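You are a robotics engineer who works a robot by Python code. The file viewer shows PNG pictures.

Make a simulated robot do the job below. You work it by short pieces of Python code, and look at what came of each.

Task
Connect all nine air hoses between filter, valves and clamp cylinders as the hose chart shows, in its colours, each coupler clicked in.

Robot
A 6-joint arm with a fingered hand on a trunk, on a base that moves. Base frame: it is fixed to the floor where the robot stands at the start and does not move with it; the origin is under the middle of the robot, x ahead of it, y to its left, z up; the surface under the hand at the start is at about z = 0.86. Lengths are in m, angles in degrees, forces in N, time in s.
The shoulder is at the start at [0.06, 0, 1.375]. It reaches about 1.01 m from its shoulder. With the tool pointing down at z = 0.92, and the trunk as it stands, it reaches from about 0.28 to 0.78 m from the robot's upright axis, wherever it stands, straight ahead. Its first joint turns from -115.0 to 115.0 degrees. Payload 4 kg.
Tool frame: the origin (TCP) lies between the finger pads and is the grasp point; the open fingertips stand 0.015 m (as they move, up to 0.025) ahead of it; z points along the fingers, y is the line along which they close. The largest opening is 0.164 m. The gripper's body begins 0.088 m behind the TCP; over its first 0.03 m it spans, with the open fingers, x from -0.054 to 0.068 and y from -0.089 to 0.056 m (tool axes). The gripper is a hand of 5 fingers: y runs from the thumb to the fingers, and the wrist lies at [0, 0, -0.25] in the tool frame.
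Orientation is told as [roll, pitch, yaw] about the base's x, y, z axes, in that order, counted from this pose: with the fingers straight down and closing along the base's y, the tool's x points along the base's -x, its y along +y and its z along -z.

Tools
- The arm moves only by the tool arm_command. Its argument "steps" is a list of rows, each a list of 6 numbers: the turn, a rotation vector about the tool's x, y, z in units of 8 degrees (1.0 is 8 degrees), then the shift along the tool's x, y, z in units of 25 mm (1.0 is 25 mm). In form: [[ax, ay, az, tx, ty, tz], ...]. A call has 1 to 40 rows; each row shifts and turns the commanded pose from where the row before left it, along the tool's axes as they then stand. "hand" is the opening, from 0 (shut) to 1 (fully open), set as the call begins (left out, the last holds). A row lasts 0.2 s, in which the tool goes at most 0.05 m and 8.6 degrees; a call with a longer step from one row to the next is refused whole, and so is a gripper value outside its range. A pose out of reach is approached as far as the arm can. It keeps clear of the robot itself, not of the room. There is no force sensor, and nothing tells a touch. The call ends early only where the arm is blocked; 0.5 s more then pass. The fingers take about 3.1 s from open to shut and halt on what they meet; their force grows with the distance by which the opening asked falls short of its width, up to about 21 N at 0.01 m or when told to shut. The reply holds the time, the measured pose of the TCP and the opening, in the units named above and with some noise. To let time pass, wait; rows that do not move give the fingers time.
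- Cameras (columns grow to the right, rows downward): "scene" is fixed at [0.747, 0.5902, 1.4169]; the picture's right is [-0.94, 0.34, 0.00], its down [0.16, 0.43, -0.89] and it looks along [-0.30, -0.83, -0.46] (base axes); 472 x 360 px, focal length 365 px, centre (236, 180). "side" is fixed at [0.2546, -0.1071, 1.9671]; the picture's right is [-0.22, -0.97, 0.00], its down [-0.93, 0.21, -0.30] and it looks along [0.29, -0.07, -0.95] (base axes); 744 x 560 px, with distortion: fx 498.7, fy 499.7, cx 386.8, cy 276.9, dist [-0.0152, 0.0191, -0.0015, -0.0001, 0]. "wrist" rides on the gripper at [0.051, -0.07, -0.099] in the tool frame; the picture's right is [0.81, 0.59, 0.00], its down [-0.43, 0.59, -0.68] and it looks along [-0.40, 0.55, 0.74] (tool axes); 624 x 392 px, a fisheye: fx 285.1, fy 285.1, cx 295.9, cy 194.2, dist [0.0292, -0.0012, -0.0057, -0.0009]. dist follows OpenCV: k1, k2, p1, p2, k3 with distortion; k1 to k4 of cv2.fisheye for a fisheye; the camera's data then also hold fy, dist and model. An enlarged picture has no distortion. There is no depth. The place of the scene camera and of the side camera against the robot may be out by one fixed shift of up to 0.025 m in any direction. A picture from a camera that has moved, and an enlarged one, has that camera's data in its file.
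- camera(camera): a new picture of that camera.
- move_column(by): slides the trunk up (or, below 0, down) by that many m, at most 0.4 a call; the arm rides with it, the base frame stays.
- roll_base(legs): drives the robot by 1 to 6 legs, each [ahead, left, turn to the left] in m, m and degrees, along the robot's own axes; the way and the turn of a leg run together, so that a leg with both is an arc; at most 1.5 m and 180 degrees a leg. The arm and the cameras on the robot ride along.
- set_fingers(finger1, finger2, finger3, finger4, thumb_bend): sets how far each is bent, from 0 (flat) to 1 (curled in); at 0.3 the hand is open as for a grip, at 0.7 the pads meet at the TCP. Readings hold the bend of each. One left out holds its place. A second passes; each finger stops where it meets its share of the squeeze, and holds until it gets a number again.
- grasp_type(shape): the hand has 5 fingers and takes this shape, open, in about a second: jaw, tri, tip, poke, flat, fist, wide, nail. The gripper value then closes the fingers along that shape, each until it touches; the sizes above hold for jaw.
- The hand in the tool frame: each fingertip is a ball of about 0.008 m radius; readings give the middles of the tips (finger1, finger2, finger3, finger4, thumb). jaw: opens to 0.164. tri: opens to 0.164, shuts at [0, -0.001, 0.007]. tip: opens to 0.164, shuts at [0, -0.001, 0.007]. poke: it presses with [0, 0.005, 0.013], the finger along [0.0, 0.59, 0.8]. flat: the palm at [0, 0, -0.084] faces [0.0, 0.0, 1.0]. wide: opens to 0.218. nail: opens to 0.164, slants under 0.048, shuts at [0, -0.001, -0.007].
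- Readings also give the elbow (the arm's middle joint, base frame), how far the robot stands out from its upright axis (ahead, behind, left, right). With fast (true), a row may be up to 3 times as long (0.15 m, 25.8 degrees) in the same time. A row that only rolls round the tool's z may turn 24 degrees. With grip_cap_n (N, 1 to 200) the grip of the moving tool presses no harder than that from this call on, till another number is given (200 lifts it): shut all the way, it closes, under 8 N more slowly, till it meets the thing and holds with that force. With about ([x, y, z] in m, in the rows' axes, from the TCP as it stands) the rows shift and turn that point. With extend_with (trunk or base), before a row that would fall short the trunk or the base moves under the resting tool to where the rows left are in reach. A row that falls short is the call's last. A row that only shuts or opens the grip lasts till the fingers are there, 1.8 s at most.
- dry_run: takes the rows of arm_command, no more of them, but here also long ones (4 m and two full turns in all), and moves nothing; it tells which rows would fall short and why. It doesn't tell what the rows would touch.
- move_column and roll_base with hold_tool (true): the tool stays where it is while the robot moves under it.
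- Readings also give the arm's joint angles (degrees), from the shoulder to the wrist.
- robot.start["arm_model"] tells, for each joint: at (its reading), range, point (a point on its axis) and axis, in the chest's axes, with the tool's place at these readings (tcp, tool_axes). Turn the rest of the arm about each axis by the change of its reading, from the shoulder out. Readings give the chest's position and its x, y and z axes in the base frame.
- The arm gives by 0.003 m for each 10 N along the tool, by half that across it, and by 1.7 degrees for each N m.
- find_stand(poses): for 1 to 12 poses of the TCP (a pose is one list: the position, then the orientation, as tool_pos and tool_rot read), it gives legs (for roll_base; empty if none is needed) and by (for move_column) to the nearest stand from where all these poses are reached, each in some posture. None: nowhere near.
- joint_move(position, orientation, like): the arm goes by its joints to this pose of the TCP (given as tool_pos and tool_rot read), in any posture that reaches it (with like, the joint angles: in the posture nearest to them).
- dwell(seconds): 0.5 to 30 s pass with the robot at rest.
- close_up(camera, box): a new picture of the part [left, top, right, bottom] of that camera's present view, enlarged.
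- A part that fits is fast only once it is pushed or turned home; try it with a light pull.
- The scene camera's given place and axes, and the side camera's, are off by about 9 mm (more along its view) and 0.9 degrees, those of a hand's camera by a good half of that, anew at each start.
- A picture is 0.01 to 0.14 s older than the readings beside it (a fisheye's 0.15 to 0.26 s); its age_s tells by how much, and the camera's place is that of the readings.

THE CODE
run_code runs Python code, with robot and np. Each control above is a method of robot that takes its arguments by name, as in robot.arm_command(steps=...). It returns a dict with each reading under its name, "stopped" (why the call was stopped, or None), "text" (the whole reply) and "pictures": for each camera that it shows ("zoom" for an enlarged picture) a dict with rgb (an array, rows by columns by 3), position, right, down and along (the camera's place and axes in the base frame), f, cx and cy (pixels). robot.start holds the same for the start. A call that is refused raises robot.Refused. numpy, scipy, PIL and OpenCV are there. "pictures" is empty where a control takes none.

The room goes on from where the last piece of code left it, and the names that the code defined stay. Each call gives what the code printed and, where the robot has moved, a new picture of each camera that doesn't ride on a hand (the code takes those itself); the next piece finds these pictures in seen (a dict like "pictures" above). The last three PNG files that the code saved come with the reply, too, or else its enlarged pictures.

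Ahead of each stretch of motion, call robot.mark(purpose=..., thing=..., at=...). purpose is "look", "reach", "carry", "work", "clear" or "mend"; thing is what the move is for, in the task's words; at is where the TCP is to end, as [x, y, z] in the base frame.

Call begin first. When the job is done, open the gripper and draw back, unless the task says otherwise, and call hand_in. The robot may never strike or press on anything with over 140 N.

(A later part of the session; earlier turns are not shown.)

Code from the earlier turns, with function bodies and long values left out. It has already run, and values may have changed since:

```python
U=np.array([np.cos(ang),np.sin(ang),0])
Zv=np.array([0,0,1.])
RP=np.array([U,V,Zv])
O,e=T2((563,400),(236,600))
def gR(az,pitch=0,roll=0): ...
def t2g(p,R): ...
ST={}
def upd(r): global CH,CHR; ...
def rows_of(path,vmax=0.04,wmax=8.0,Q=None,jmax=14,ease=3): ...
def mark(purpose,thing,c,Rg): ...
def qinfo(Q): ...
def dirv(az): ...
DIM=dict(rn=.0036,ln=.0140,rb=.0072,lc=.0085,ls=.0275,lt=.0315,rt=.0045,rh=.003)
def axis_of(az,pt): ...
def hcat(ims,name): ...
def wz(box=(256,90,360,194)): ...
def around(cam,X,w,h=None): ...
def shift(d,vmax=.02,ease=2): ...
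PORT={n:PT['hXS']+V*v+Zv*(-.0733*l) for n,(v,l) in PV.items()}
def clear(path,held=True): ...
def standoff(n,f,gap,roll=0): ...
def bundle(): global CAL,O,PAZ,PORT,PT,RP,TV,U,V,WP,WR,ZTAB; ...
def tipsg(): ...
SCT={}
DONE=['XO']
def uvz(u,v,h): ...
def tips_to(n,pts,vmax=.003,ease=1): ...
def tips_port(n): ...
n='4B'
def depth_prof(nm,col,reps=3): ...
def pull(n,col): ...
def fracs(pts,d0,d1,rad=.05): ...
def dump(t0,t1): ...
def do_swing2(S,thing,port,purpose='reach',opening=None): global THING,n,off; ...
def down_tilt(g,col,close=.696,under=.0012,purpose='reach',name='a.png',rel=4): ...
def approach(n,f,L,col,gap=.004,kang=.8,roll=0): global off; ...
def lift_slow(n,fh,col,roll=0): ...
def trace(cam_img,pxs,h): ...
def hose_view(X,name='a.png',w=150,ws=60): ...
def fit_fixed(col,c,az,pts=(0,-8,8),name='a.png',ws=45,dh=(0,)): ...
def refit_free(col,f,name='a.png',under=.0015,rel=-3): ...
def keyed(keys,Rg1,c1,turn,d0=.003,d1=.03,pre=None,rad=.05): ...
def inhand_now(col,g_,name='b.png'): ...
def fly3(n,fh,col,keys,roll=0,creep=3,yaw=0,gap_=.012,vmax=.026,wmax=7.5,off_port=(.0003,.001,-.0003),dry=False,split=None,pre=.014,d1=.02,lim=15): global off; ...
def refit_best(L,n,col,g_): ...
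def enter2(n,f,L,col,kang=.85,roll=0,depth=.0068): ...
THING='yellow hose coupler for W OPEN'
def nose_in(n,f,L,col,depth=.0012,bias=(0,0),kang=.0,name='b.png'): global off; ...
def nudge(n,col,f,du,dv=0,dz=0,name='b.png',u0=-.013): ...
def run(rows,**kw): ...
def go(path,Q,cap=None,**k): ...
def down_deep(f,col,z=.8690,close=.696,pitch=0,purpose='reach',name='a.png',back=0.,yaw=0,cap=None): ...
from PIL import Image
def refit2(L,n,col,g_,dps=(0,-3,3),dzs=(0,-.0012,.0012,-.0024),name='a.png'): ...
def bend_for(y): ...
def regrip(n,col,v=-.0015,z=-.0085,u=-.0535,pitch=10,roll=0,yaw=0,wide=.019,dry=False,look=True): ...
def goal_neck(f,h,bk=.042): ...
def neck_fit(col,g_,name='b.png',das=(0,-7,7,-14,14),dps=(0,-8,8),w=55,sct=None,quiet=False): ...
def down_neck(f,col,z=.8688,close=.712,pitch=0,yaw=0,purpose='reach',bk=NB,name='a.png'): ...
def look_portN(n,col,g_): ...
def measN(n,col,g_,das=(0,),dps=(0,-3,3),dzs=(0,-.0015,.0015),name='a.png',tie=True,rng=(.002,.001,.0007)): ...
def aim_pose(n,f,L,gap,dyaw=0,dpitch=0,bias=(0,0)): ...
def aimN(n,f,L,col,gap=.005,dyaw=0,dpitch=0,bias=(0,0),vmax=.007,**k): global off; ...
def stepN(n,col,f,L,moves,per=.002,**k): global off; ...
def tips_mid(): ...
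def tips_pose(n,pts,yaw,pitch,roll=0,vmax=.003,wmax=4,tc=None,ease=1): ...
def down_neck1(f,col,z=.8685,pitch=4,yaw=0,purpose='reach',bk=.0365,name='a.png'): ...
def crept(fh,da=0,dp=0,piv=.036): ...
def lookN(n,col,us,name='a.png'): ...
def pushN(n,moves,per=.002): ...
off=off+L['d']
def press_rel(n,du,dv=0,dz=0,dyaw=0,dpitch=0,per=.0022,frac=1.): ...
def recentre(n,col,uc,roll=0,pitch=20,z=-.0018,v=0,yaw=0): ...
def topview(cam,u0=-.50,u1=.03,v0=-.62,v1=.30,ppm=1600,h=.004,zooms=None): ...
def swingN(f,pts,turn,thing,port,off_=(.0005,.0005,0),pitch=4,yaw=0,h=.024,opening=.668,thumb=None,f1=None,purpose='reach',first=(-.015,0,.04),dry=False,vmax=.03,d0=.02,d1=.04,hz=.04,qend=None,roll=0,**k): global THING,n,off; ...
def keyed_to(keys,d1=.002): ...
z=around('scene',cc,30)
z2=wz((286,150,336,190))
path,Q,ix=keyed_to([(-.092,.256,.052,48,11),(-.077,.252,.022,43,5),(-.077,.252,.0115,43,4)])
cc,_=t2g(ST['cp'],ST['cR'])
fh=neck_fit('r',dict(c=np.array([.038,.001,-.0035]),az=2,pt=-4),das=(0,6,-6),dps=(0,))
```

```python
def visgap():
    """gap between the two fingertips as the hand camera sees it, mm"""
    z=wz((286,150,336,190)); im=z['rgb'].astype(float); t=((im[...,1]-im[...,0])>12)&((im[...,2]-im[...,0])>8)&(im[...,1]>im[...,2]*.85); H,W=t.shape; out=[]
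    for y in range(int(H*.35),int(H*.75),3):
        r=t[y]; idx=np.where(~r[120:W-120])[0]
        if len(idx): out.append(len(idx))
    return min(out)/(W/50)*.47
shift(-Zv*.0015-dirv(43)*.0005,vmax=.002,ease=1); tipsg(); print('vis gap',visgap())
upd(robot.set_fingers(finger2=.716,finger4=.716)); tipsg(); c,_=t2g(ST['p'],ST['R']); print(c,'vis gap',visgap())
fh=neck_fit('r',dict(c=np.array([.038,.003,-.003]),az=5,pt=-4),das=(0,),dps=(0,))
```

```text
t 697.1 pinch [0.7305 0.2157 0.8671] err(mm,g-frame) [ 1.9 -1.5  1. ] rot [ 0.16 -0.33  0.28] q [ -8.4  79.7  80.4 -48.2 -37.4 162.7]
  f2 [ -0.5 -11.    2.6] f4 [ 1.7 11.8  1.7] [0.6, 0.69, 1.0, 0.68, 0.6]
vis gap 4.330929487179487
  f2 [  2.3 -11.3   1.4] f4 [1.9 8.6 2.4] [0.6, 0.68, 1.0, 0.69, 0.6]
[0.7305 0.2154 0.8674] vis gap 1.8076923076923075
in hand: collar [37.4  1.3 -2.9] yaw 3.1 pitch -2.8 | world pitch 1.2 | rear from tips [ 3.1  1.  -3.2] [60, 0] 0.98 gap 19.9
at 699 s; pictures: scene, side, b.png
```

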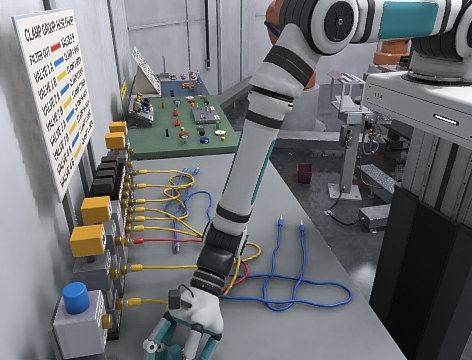

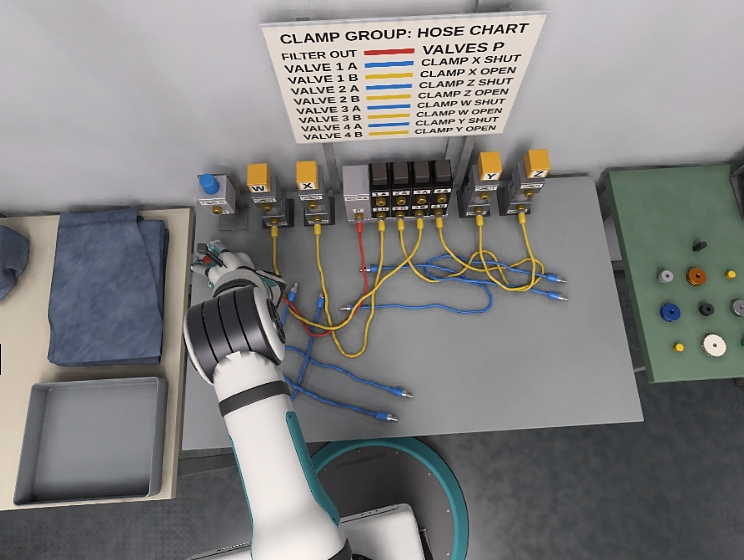

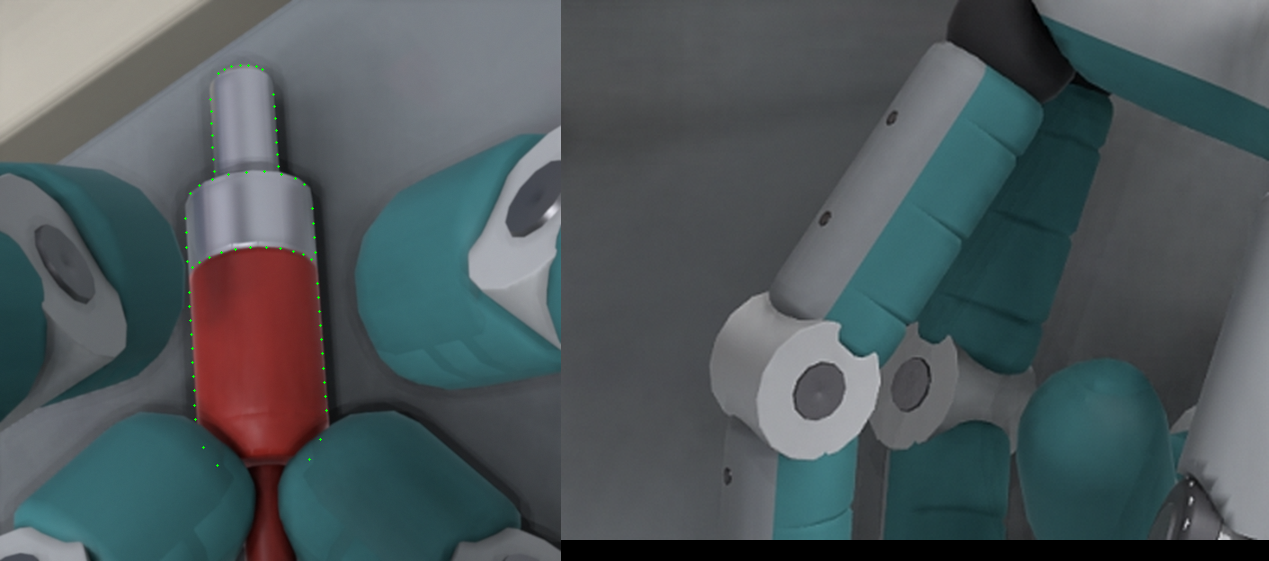

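```python
def flyN(n,fh,col,keys,roll=0,da=0,dp=0,gap_=.012,vmax=.018,wmax=6,off_port=(.0005,0,-.0005),dry=False,pre=.008,d1=.004,das=(0,6,-6,12),dps=(0,5,-5,10)):
    global off
    g_=crept(fh,da,dp); off_=np.array(off_port); c1,Rg1=standoff(n,g_,gap_,roll); c1=c1-off_
    path,Q,ix=keyed(keys,Rg1,c1,0,d1=d1,pre=U*pre); qinfo(Q)
    if dry: clear(path); print('rows',len(rows_of(path,Q=Q,vmax=vmax,wmax=wmax))); print(np.round(Q[ix]).astype(int)); return
    mark('carry',THING,c1,Rg1); go(path,Q,vmax=vmax,wmax=wmax); tipsg(); off=off_
    return measN(n,col,g_,das=das,dps=dps,dzs=(0,),rng=(.004,.002,.001,.0007))
cc,_=t2g(ST['cp'],ST['cR']); k0=RP@(cc-O); print(k0)
keys=[(k0[0],k0[1],.03,43,7),(-.085,.245,.08,32,16),(-.085,.222,.116,4,13)]
flyN(n,fh,'r',keys,da=8,dp=5,dry=True)
f,L=flyN(n,fh,'r',keys,da=8,dp=5,vmax=.014,wmax=5)
```

```text
[-0.0773  0.2516 -0.1177]
q min [-25.  61.  81. -48. -53. 103.] max [ -8.  80. 103.  78. -32. 162.] end [-25.  62.  90.  78. -32. 103.] ok True
max u (mm) [-36. -37. -39. -43. -47. -50. -52. -50. -46. -38. -26.] worst -26
min h (mm) [ -5.   8.  23.  37.  51.  64.  78.  90. 102. 111. 114.] worst -5
nose pitch [4, 5, 7, 10, 14, 16, 16, 15, 13, 7, -2]
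rows 16
[[ -8  77  84 -46 -41 160]
 [-10  72  96 -24 -53 149]
 [-21  64 102  21 -48 138]]
q min [-25.  61.  81. -48. -53. 103.] max [ -8.  80. 103.  78. -32. 162.] end [-25.  62.  90.  78. -32. 103.] ok True
t 703.2 pinch [0.7354 0.1724 0.984 ] err(mm,g-frame) [ 1.9  0.1 -1.1] rot [ 0.03 -0.04 -0.1 ] q [-25.1  61.8  89.5  79.  -31.8 102.5]
  f2 [ 3.4 -8.6  4.6] f4 [3.6 8.7 4.3] [0.6, 0.69, 1.0, 0.7, 0.6]
scene tie [-0.9 -0.1  0. ] 27 0.1
cam shift [-0.2  0.1 -0.1] slide 2.3 | tip u,v,z [-9.8 -3.9 -2. ] yaw -3.9 pitch -4.3 sd [0.07 0.05 0.09 0.2  0.47 0.9 ] [52, 33] 0.97 | in hand [39.8  3.9 -0.4] 7.2 -2.0
gap 17.3
at 703 s; pictures: scene, side, a.png
```

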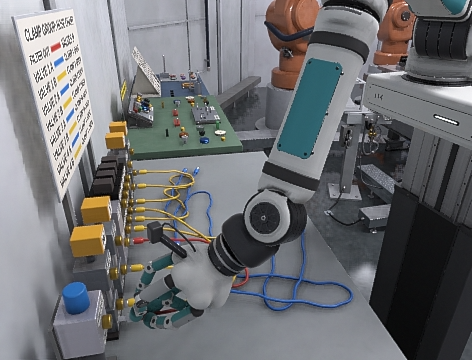

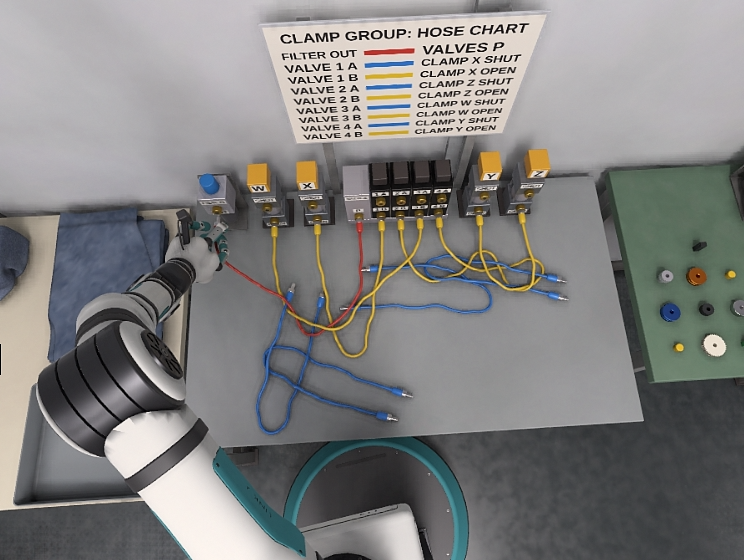

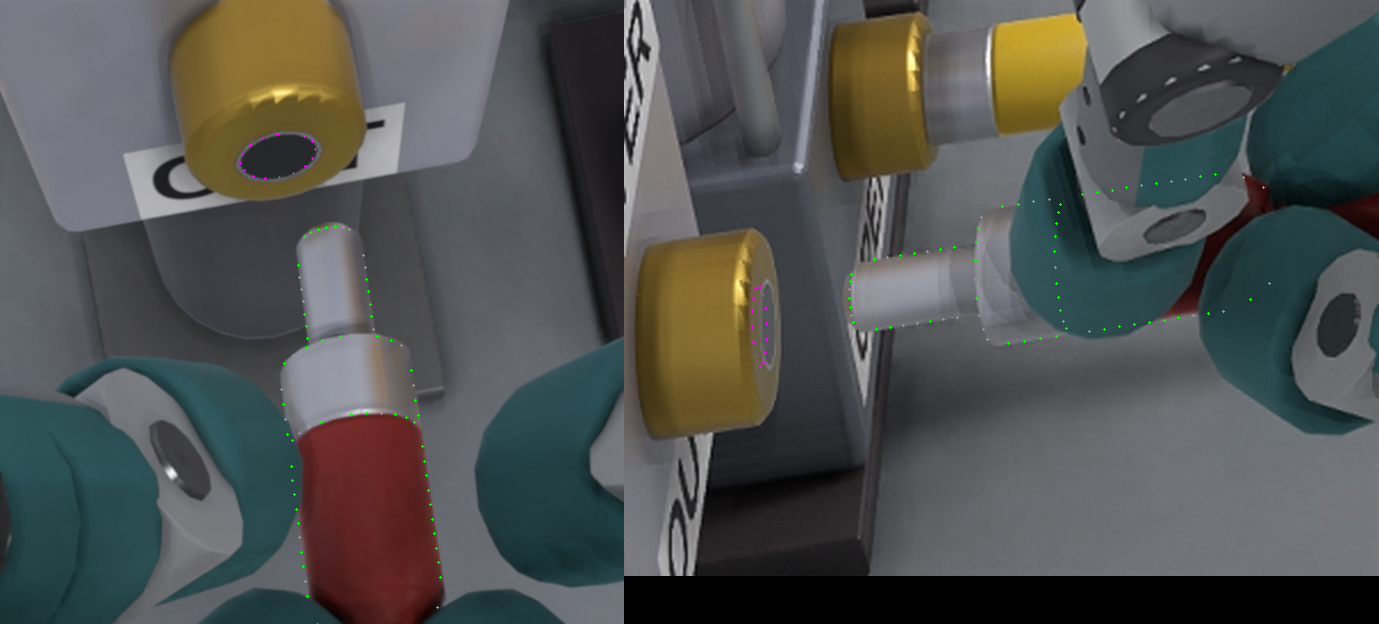

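```python
SCT['F']=RP.T@np.array([-.0002,-.0001,0])
f,L=aimN(n,f,L,'r',gap=.0035,dyaw=3.5,dpitch=5,bias=(0,0),vmax=.004,das=(0,-2),dps=(0,-2,2),dzs=(0,.001))
```

```text
q min [-25.  61.  90.  63. -35. 103.] max [-25.  63.  92.  78. -32. 116.] end [-25.  63.  92.  63. -35. 115.] ok True
t 704.3 pinch [0.7416 0.1729 0.9816] err(mm,g-frame) [ 1.6  0.9 -0.9] rot [ 0.09 -0.03 -0.04] q [-24.8  62.9  91.6  63.8 -34.9 114.9]
  f2 [ 3.4 -8.6  4.6] f4 [3.6 8.7 4.3] [0.6, 0.69, 1.0, 0.7, 0.6]
cam shift [ 0.5 -0.6  0.4] slide -0.1 | tip u,v,z [-3.1 -0.7  1. ] yaw -0.1 pitch 1.6 sd [0.07 0.04 0.09 0.16 0.42 0.62] [56, 35] 0.97 | in hand [39.8  3.7 -0. ] 7.5 -1.2
gap 17.3
at 704 s; pictures: scene, side, a.png
```

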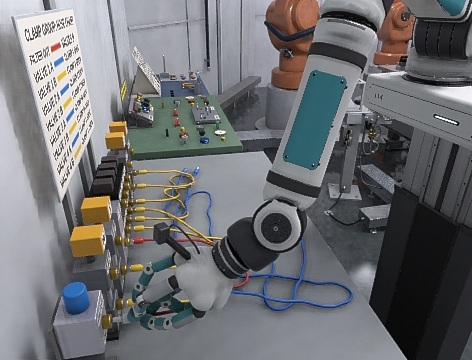

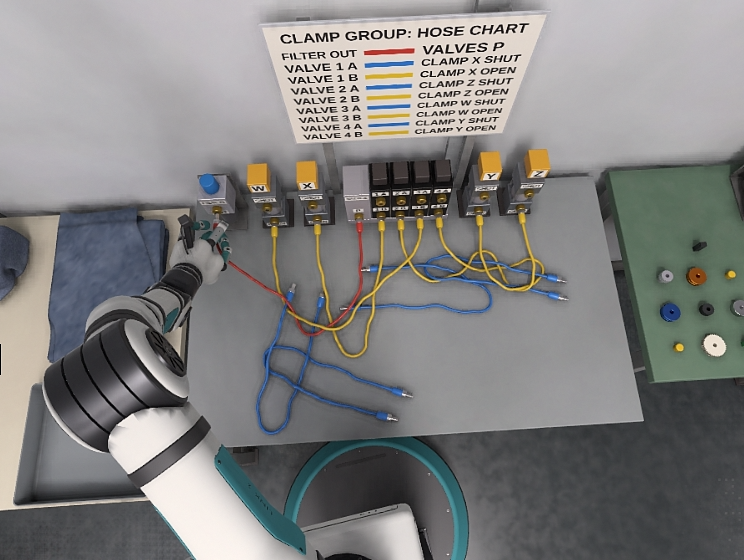

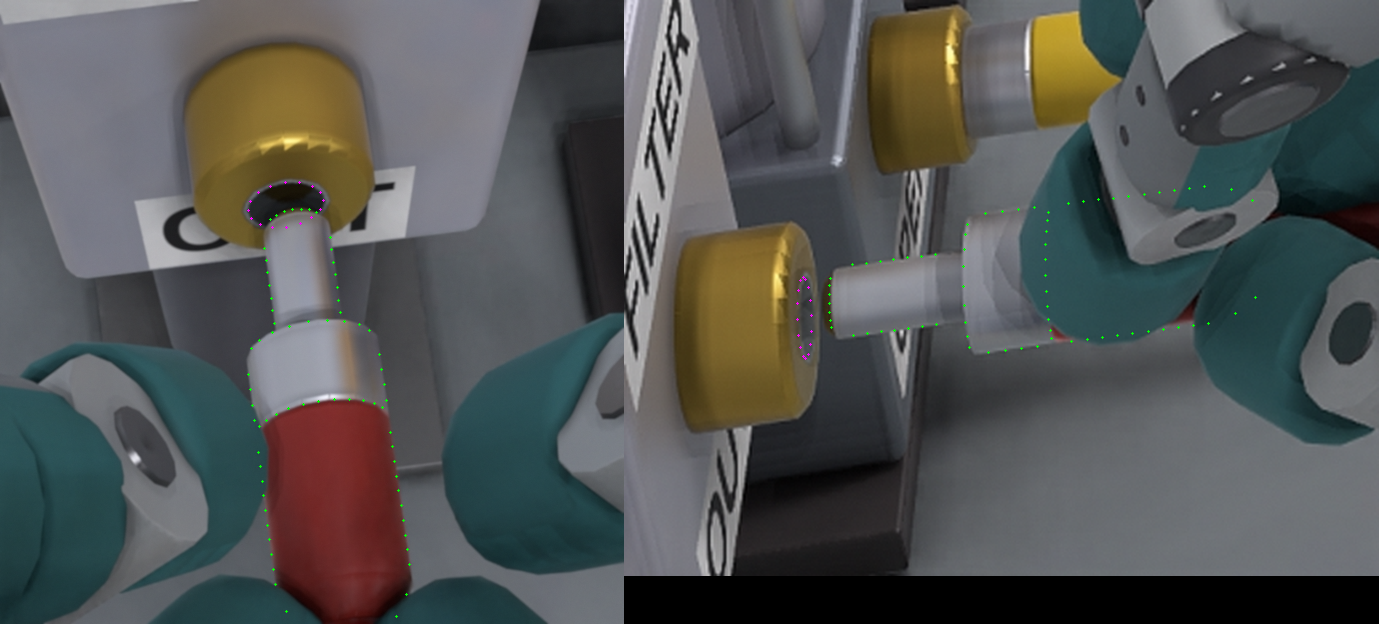

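```python
off=off+L['d']; L['d']=np.zeros(3)
m=pushN(n,[(.0012,.0006,-.0009),(.0035,0,0),(.0045,0,.0004)])
u=lookN(n,'r',(-.012,-.010,-.008,-.014))
```

```text
t 706.1 pinch [0.7502 0.171  0.9818] err(mm,g-frame) [ 1.4 -0.2 -0.2] rot [ 0.09 -0.03 -0.04] q [-24.3  63.7  89.6  64.7 -34.2 113.4]
  f2 [ -0.8 -10.7  -2.8] f4 [-1.5  7.3 -0. ] [0.6, 0.67, 1.0, 0.69, 0.6]
   tips mid (reading) [-49.5   0.   -3.3] f2 [-50.2  -8.9  -4.8] f4 [-48.7   9.   -1.8]
   collar u -9.2 pitch 4.4 [12] give [ 1.4 -0.4 -0.1]
gap 18.2
at 707 s; pictures: scene, side, a.png
```

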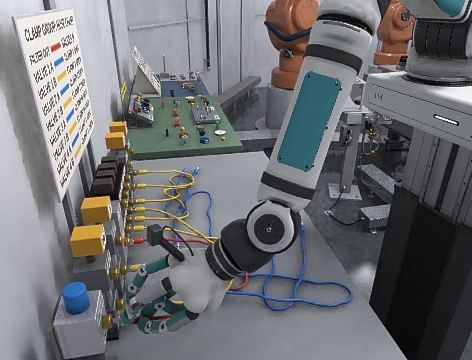

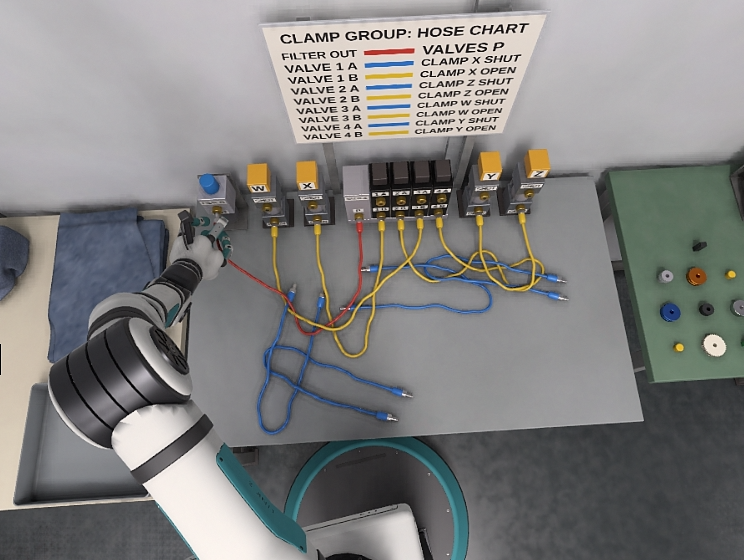

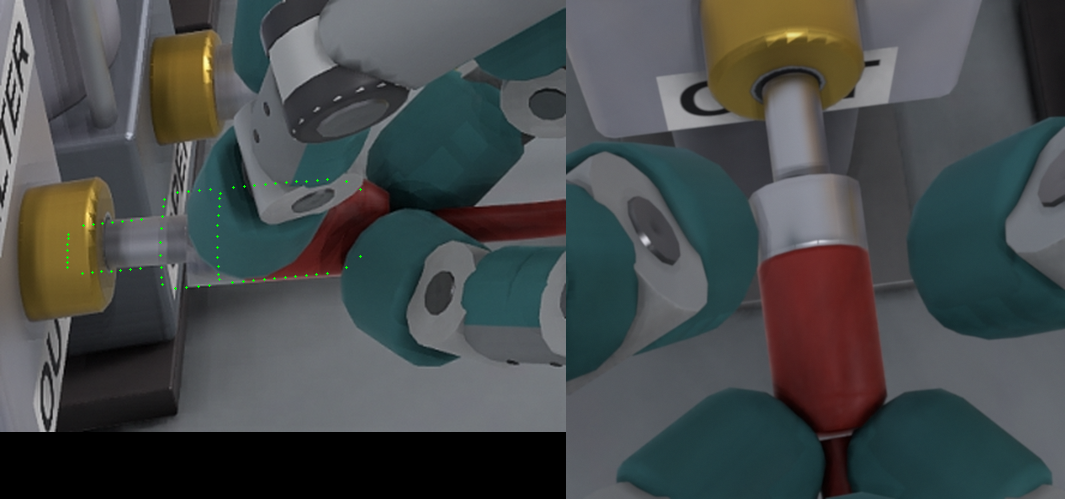

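```python
def in_port_guess(n,uc,pt=0,yaw=0):
    cc,Rg=t2g(ST['cp']+off,ST['cR']); ax=axis_of(PAZ+yaw,pt); a=Rg.T@ax
    return dict(c=Rg.T@(PORT[n]+ax*uc-cc),az=np.degrees(np.arctan2(a[1],a[0])),pt=np.degrees(np.arcsin(a[2])))
f,L=measN(n,'r',in_port_guess(n,-.0133,5),tie=False,dps=(0,-3,3),dzs=(0,))
print('rear',RP@(f['c']-axis_of(f['az'],f['pt'])*DIM['lt']-PORT[n])*1000)
```

```text
port not found 0.14966545 0.00245656470518701
cam shift [0. 0. 0.] slide 0.0 | tip u,v,z [ 0.6 -0.3 -0.3] yaw -0.1 pitch 5.9 sd [0.08 0.04 0.08 0.17 0.32 0.65] [59, 33] 1.0 | in hand [34.3  2.7 -1.6] 7.5 3.2
gap 18.2
rear [-46.4814  -0.259   -5.133 ]
at 707 s; pictures: a.png
```

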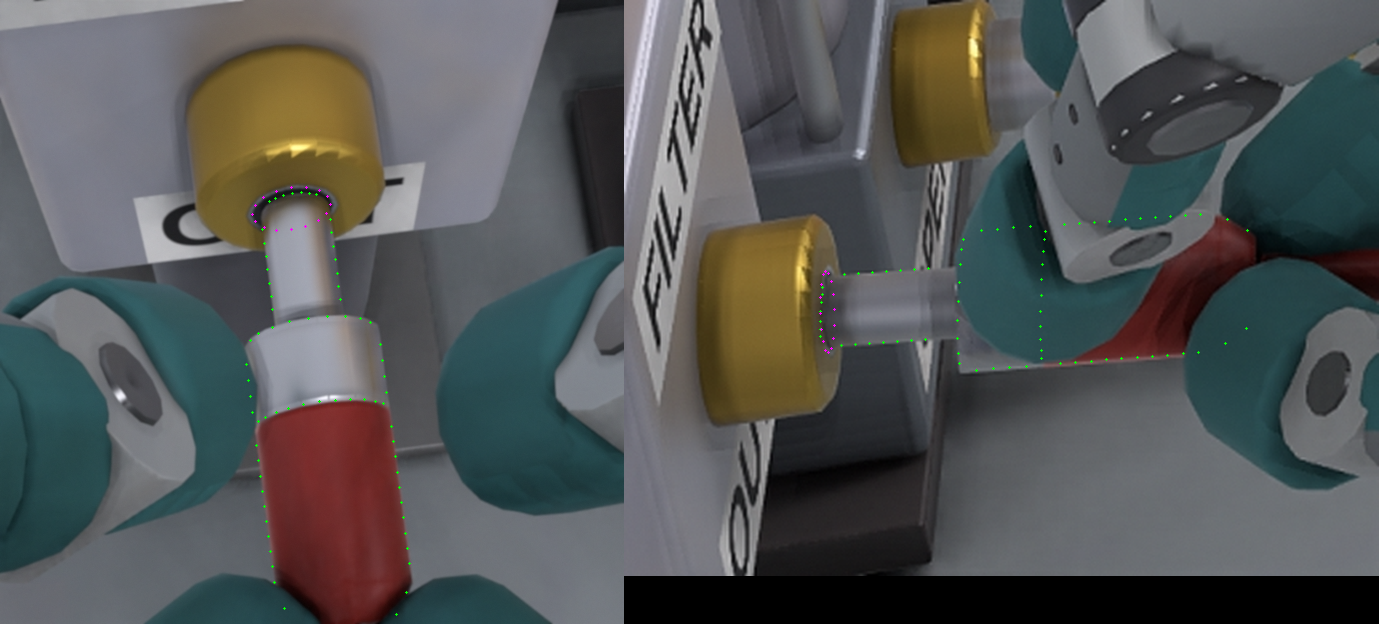

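```python
m=pushN(n,[(.0008,.0002,.003),(.0035,0,.0018)])
f,L=measN(n,'r',in_port_guess(n,-.012,1),tie=False,dps=(0,-3,3),dzs=(0,),rng=(.003,.002,.001,.0007))
print('rear',RP@(f['c']-axis_of(f['az'],f['pt'])*DIM['lt']-PORT[n])*1000, 'give',RP@(ST['p']-ST['cp'])*1000)
```

```text
t 707.7 pinch [0.7535 0.1715 0.985 ] err(mm,g-frame) [ 0.1  0.5 -1.7] rot [-0.04  0.01 -0.17] q [-24.1  63.3  89.4  65.5 -33.8 112.3]
  f2 [ -1.  -10.2  -1.5] f4 [-1.5  7.3 -0. ] [0.6, 0.67, 1.0, 0.7, 0.6]
   tips mid (reading) [-46.4   1.3   0.6] f2 [-47.3  -7.4  -0.2] f4 [-45.5  10.    1.4]
cam shift [-1.9 -0.1 -1. ] slide -0.8 | tip u,v,z [ 2.6 -0.  -0. ] yaw 0.3 pitch 2.0 sd [0.06 0.05 0.09 0.17 0.32 0.58] [53, 29] 0.93 | in hand [33.7  2.7 -4.1] 8.0 -0.7
gap 17.6
rear [-44.7607  -0.2899  -1.6756] give [ 0.2505  0.4445 -1.7335]
at 708 s; pictures: scene, side, a.png
```

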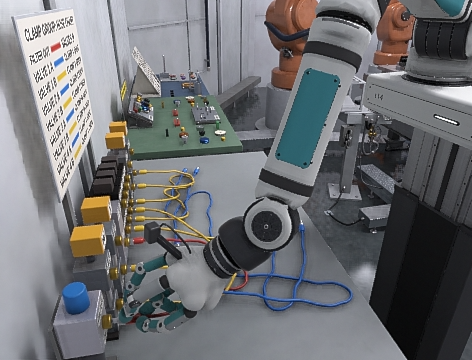

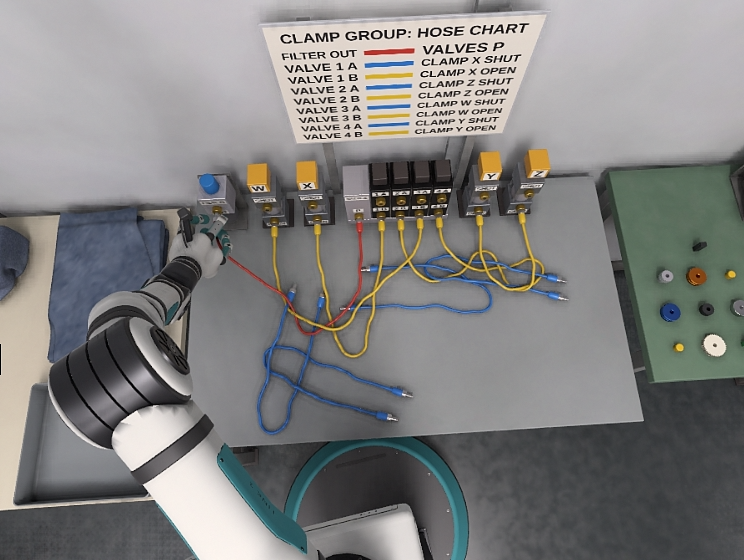

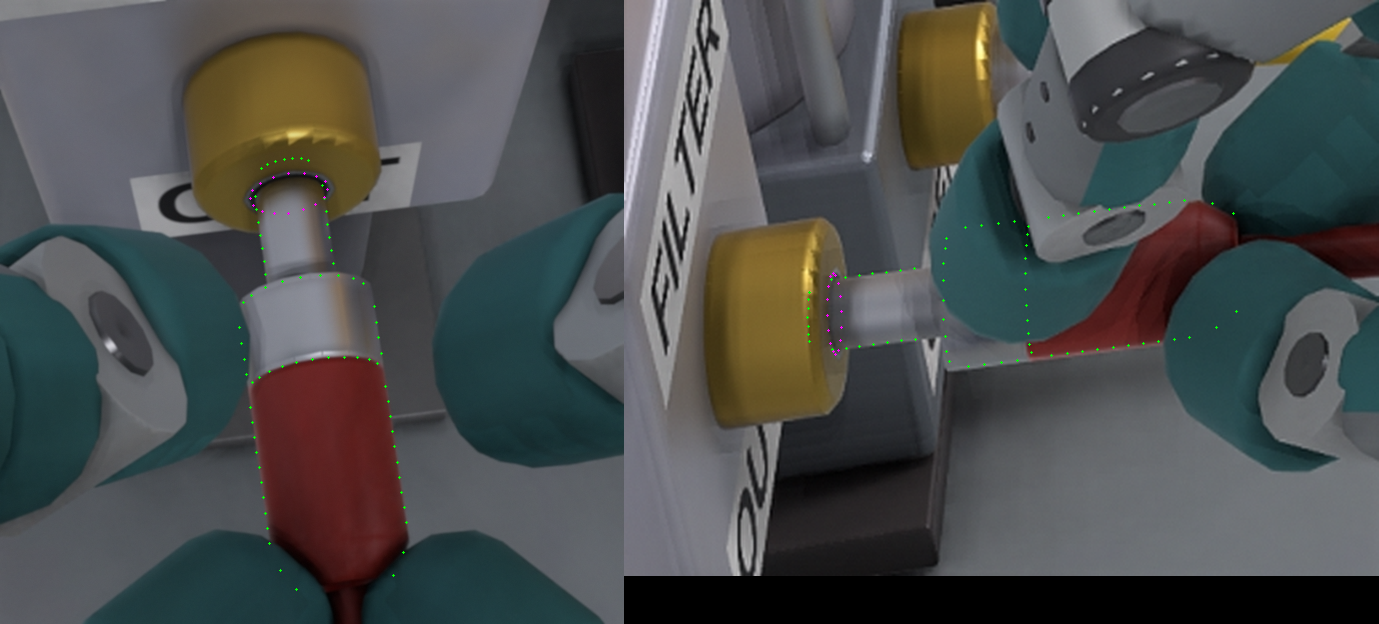

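```python
def stateN(n,col,uc,name='a.png',pt=0):
    f,L=measN(n,col,in_port_guess(n,uc,pt),tie=False,dps=(0,),dzs=(0,),rng=(.004,.002,.001,.0007),name=name)
    print('collar u %.1f'%((f['c']-PORT[n])@U*1000),'rear',np.round(RP@(f['c']-axis_of(f['az'],f['pt'])*DIM['lt']-PORT[n])*1000,1),'give',np.round(RP@(ST['p']-ST['cp'])*1000,1)); return f,L
m=press_rel(n,.011,0,.0015,dyaw=4)
u=lookN(n,'r',(-.008,-.006,-.004,-.010,-.012))
```

```text
t 709.3 pinch [0.7602 0.1698 0.9874] err(mm,g-frame) [-3.6 -0.5 -0.7] rot [-0.05  0.5  -0.2 ] q [-22.6  63.2  89.5  59.4 -31.2 113.7]
  f2 [ -0.9 -10.5  -1.5] f4 [-0.4  7.3 -0.3] [0.6, 0.67, 1.0, 0.7, 0.6]
   tips mid (reading) [-38.8   0.5   2.9] f2 [-39.6  -8.3   2.2] f4 [-37.9   9.3   3.6]
   collar u -5.6 pitch -0.2 [11] give [-3.6 -0.2 -0.8]
gap 17.8
at 709 s; pictures: scene, side, a.png
```

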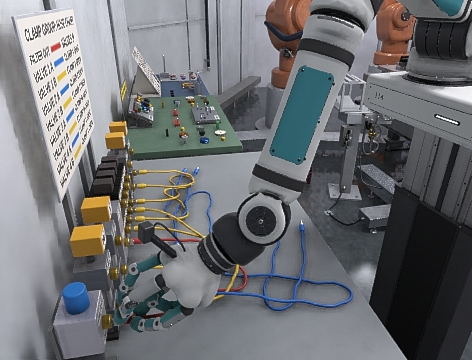

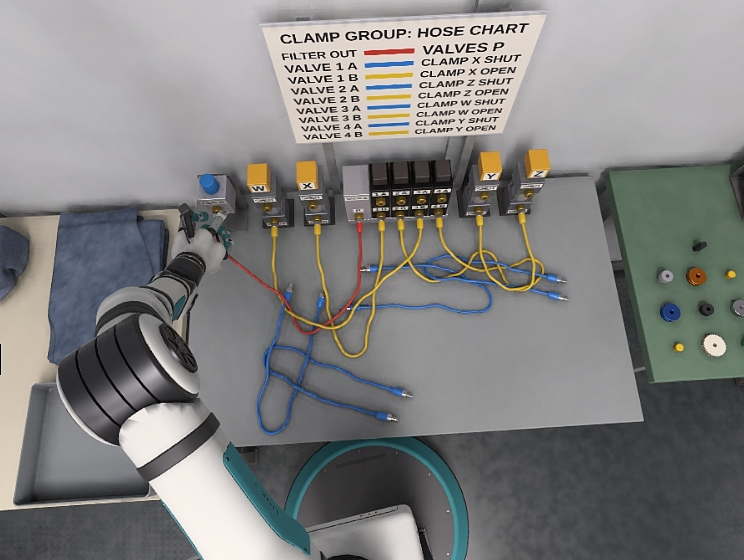

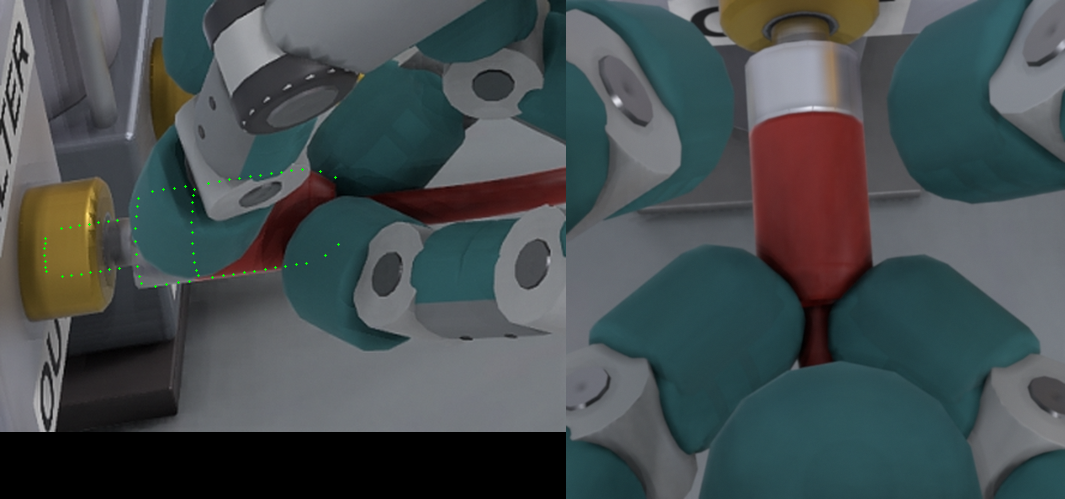

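```python
m=press_rel(n,.009,0,.0003)
u=lookN(n,'r',(-.0003,-.002,-.004,-.006))
```

```text
t 710.7 pinch [0.765  0.1704 0.9886] err(mm,g-frame) [-8.   0.7  0.4] rot [-0.16  0.54  0.06] q [-22.2  63.3  88.5  60.2 -30.3 112.3]
  f2 [-4.8 -9.4 -5.2] f4 [-0.6  8.6 -0.5] [0.6, 0.67, 1.0, 0.69, 0.6]
   tips mid (reading) [-36.    3.2   2.1] f2 [-38.6  -5.7  -0.4] f4 [-33.5  12.1   4.5]
   collar u -4.2 pitch 3.6 [11] give [-8.   1.1  0.1]
gap 19.1
at 711 s; pictures: scene, side, a.png
```

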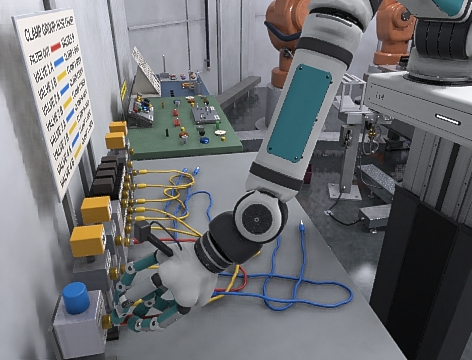

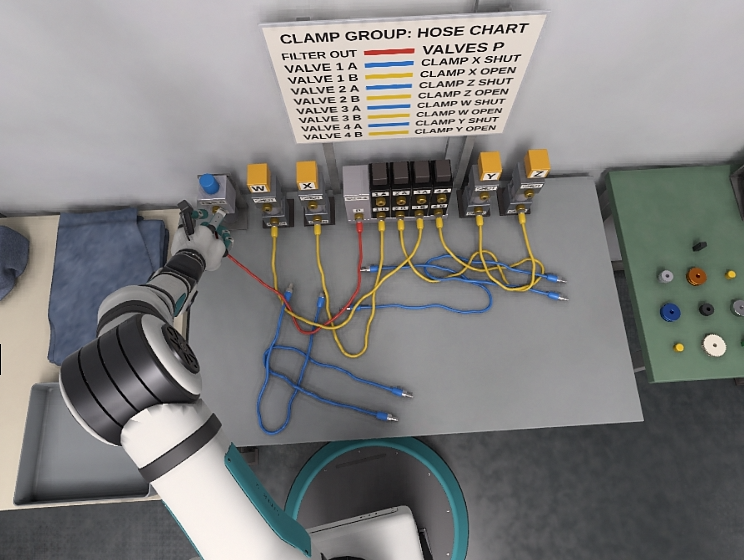

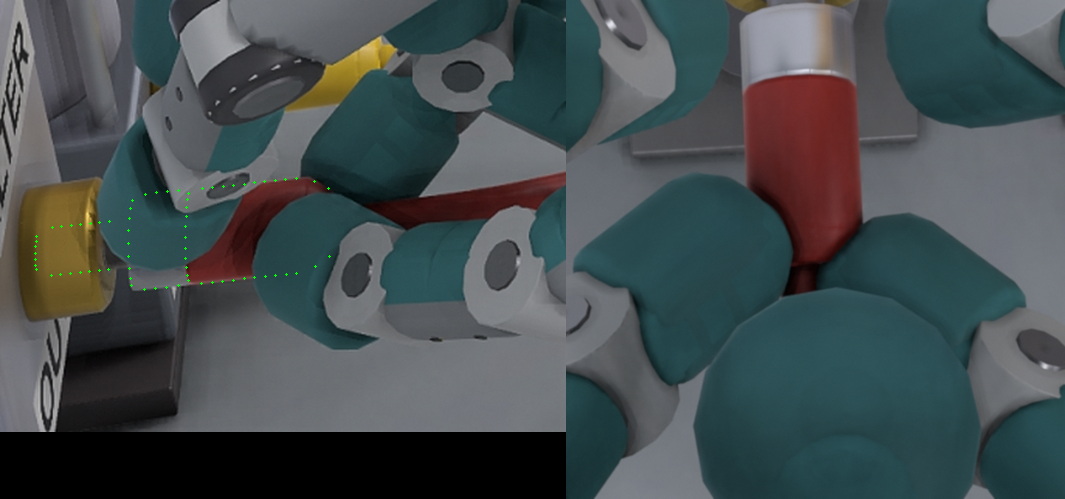

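```python
m=pushN(n,[(-.0125,0,-.001)],per=.004)
m=recentre(n,'r',-.0042,z=-.0018)
u=lookN(n,'r',(-.0042,-.006,-.008,-.002))
```

```text
t 711.7 pinch [0.7607 0.1712 0.9872] err(mm,g-frame) [-0.1  1.2 -0.3] rot [ 0.02  0.14 -0.02] q [-22.6  63.1  89.8  58.6 -31.5 114.6]
  f2 [-2.5 -9.8 -2.8] f4 [1.2 8.  2.5] [0.6, 0.67, 1.0, 0.7, 0.6]
   tips mid (reading) [-38.5   2.6   3.4] f2 [-40.8  -6.2   0.6] f4 [-36.2  11.3   6.3]
t 714.5 pinch [0.7558 0.1697 0.9807] err(mm,g-frame) [ 2.9  0.8 -1.2] rot [-0.15  0.    0.13] q [-24.2  70.   92.4  39.6 -53.9 132. ]
  f2 [ -0.7 -15.7  -0.9] f4 [-0.3 15.2  1.3] [0.6, 0.66, 1.0, 0.66, 0.6]
   tips mid (reading) [-43.    1.   -2.8] f2 [-42.8 -14.5  -3.9] f4 [-43.2  16.4  -1.8]
  f2 [  1.6 -10.2   1.1] f4 [1.4 9.3 1.4] [0.6, 0.68, 1.0, 0.69, 0.6]
   tips mid (reading) [-43.6   0.2  -1.6] f2 [-43.5  -9.5  -1.7] f4 [-43.8   9.9  -1.6]
   collar u -4.3 pitch 1.0 [29] give [ 0.9  0.3 -0.6]
gap 19.5
at 715 s; pictures: scene, side, a.png
```

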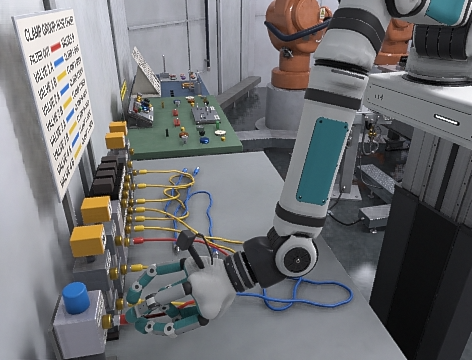

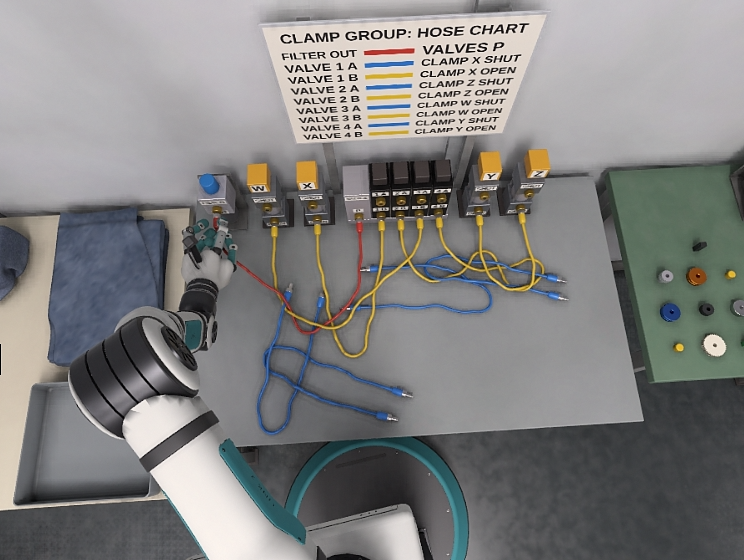

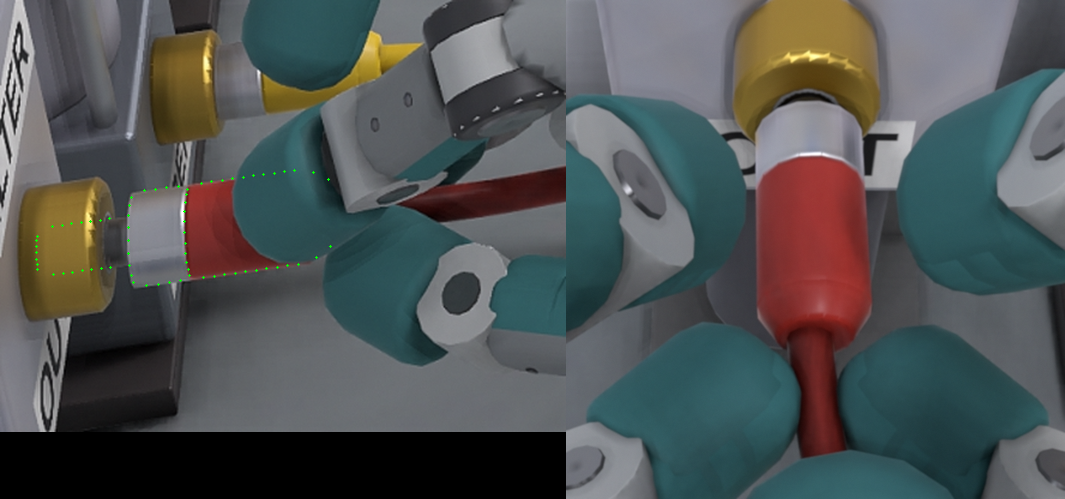

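```python
def home(n,col,uend=-.029,z0=0):
    tips_to(n,[(-.039,0,z0-.0004),(-.034,0,z0+.0004),(uend,0,z0+.0012)]); m=tips_port(n)
    u=lookN(n,col,(-.0003,-.002,-.004,-.0065),'b.png')
    try: d=depth_prof(n,col,2)
    except Exception as e: d=99
    if u>-.0008 and 8.5<d<9.08:
        d=pull(n,col); print('SEATED' if d<9.08 else 'CAME OUT',d); return d<9.08
    return False
ok=home(n,'r')
```

```text
t 717.1 pinch [0.7608 0.1687 0.9798] err(mm,g-frame) [-7.4  0.8 -1.7] rot [-0.4   0.51  0.45] q [-23.6  70.1  91.2  39.7 -52.3 130.9]
  f2 [  2.8 -11.1   1.8] f4 [2.6 8.1 2.9] [0.6, 0.68, 1.0, 0.7, 0.6]
   tips mid (reading) [-35.5  -0.4  -0.6] f2 [-35.2 -10.   -1.1] f4 [-35.9   9.2  -0.2]
   collar u -0.1 pitch -1.0 [23] give [-6.4  0.7 -4. ]
gap 19.2
F sleeve front -8.99 boss front -0.05 -> 8.94 [8.93 8.95]
t 718.5 pinch [0.7553 0.1695 0.9818] err(mm,g-frame) [ 2.9  0.5 -2. ] rot [-0.05 -0.05  0.04] q [-24.2  69.7  92.7  39.7 -54.  132. ]
  f2 [  1.4 -10.8   0.9] f4 [ 2.8 10.1  0.9] [0.6, 0.68, 1.0, 0.68, 0.6]
   tips mid (reading) [-41.3   0.6  -0.2] f2 [-41.9  -9.8  -0.4] f4 [-40.6  11.    0. ]
   collar u -0.2 pitch -1.2 [31] give [ 3.4  0.5 -0.8]
F sleeve front -8.96 boss front -0.05 -> 8.91 [8.91]
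SEATED 8.906843035379874
at 719 s; pictures: scene, side, b.png, a.png
```

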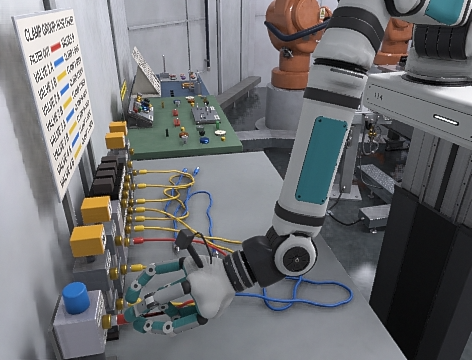

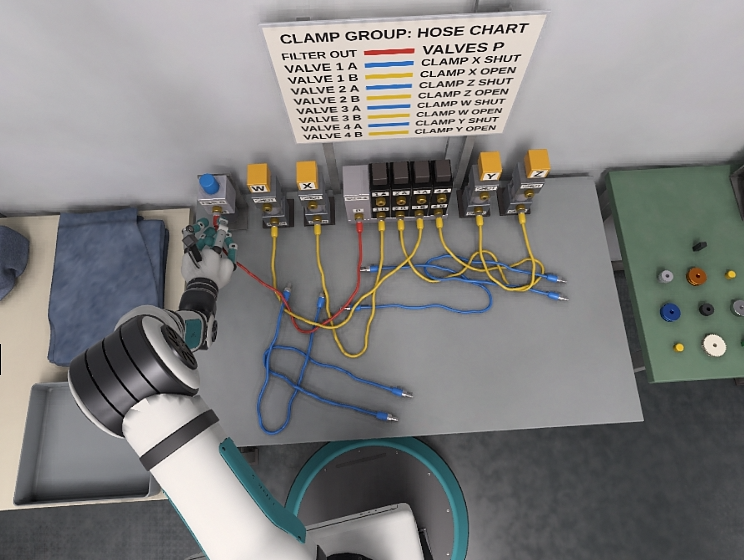

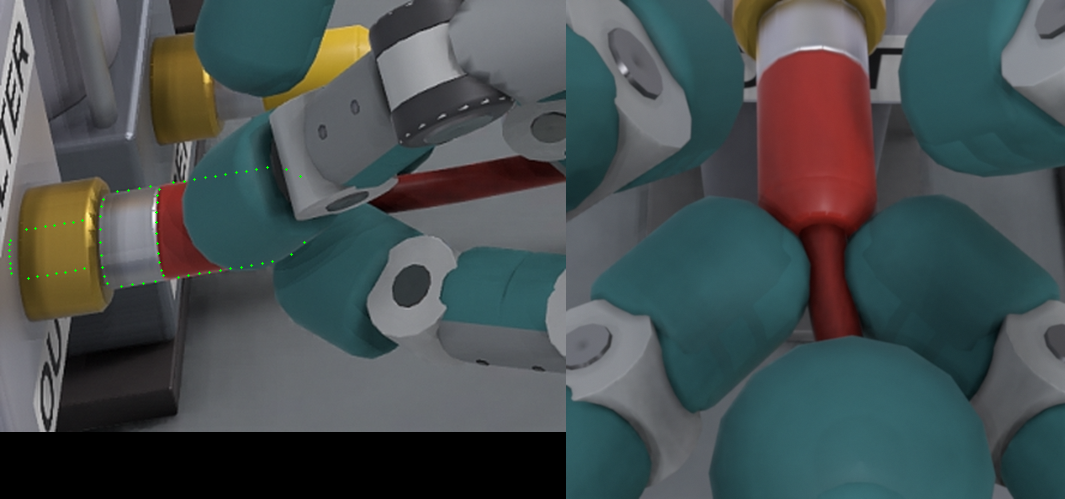

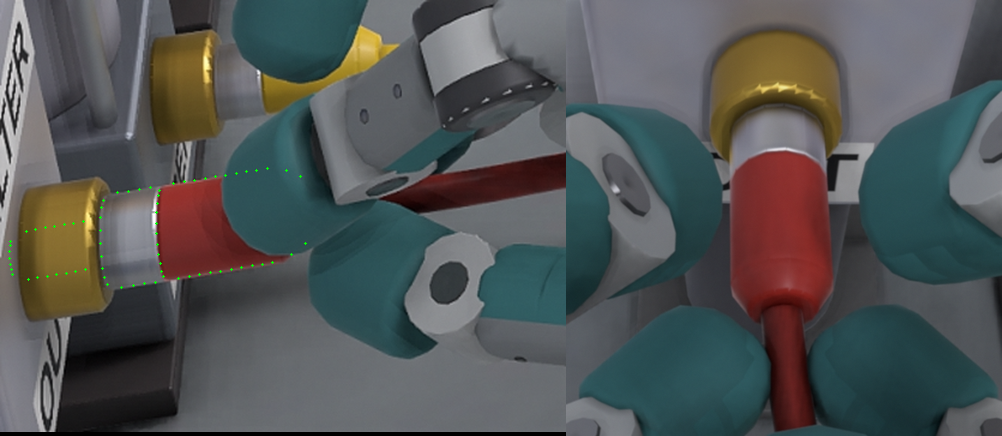

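```python
DONE.append('F') if isinstance(DONE,list) else DONE.add('F')
topview('side',-.52,.03,-.72,.32,ppm=1400).save('a.png'); topview('side',-.5,-.08,-.22,.2,ppm=2800).save('b.png')
```

```text
at 719 s; pictures: a.png, b.png
```

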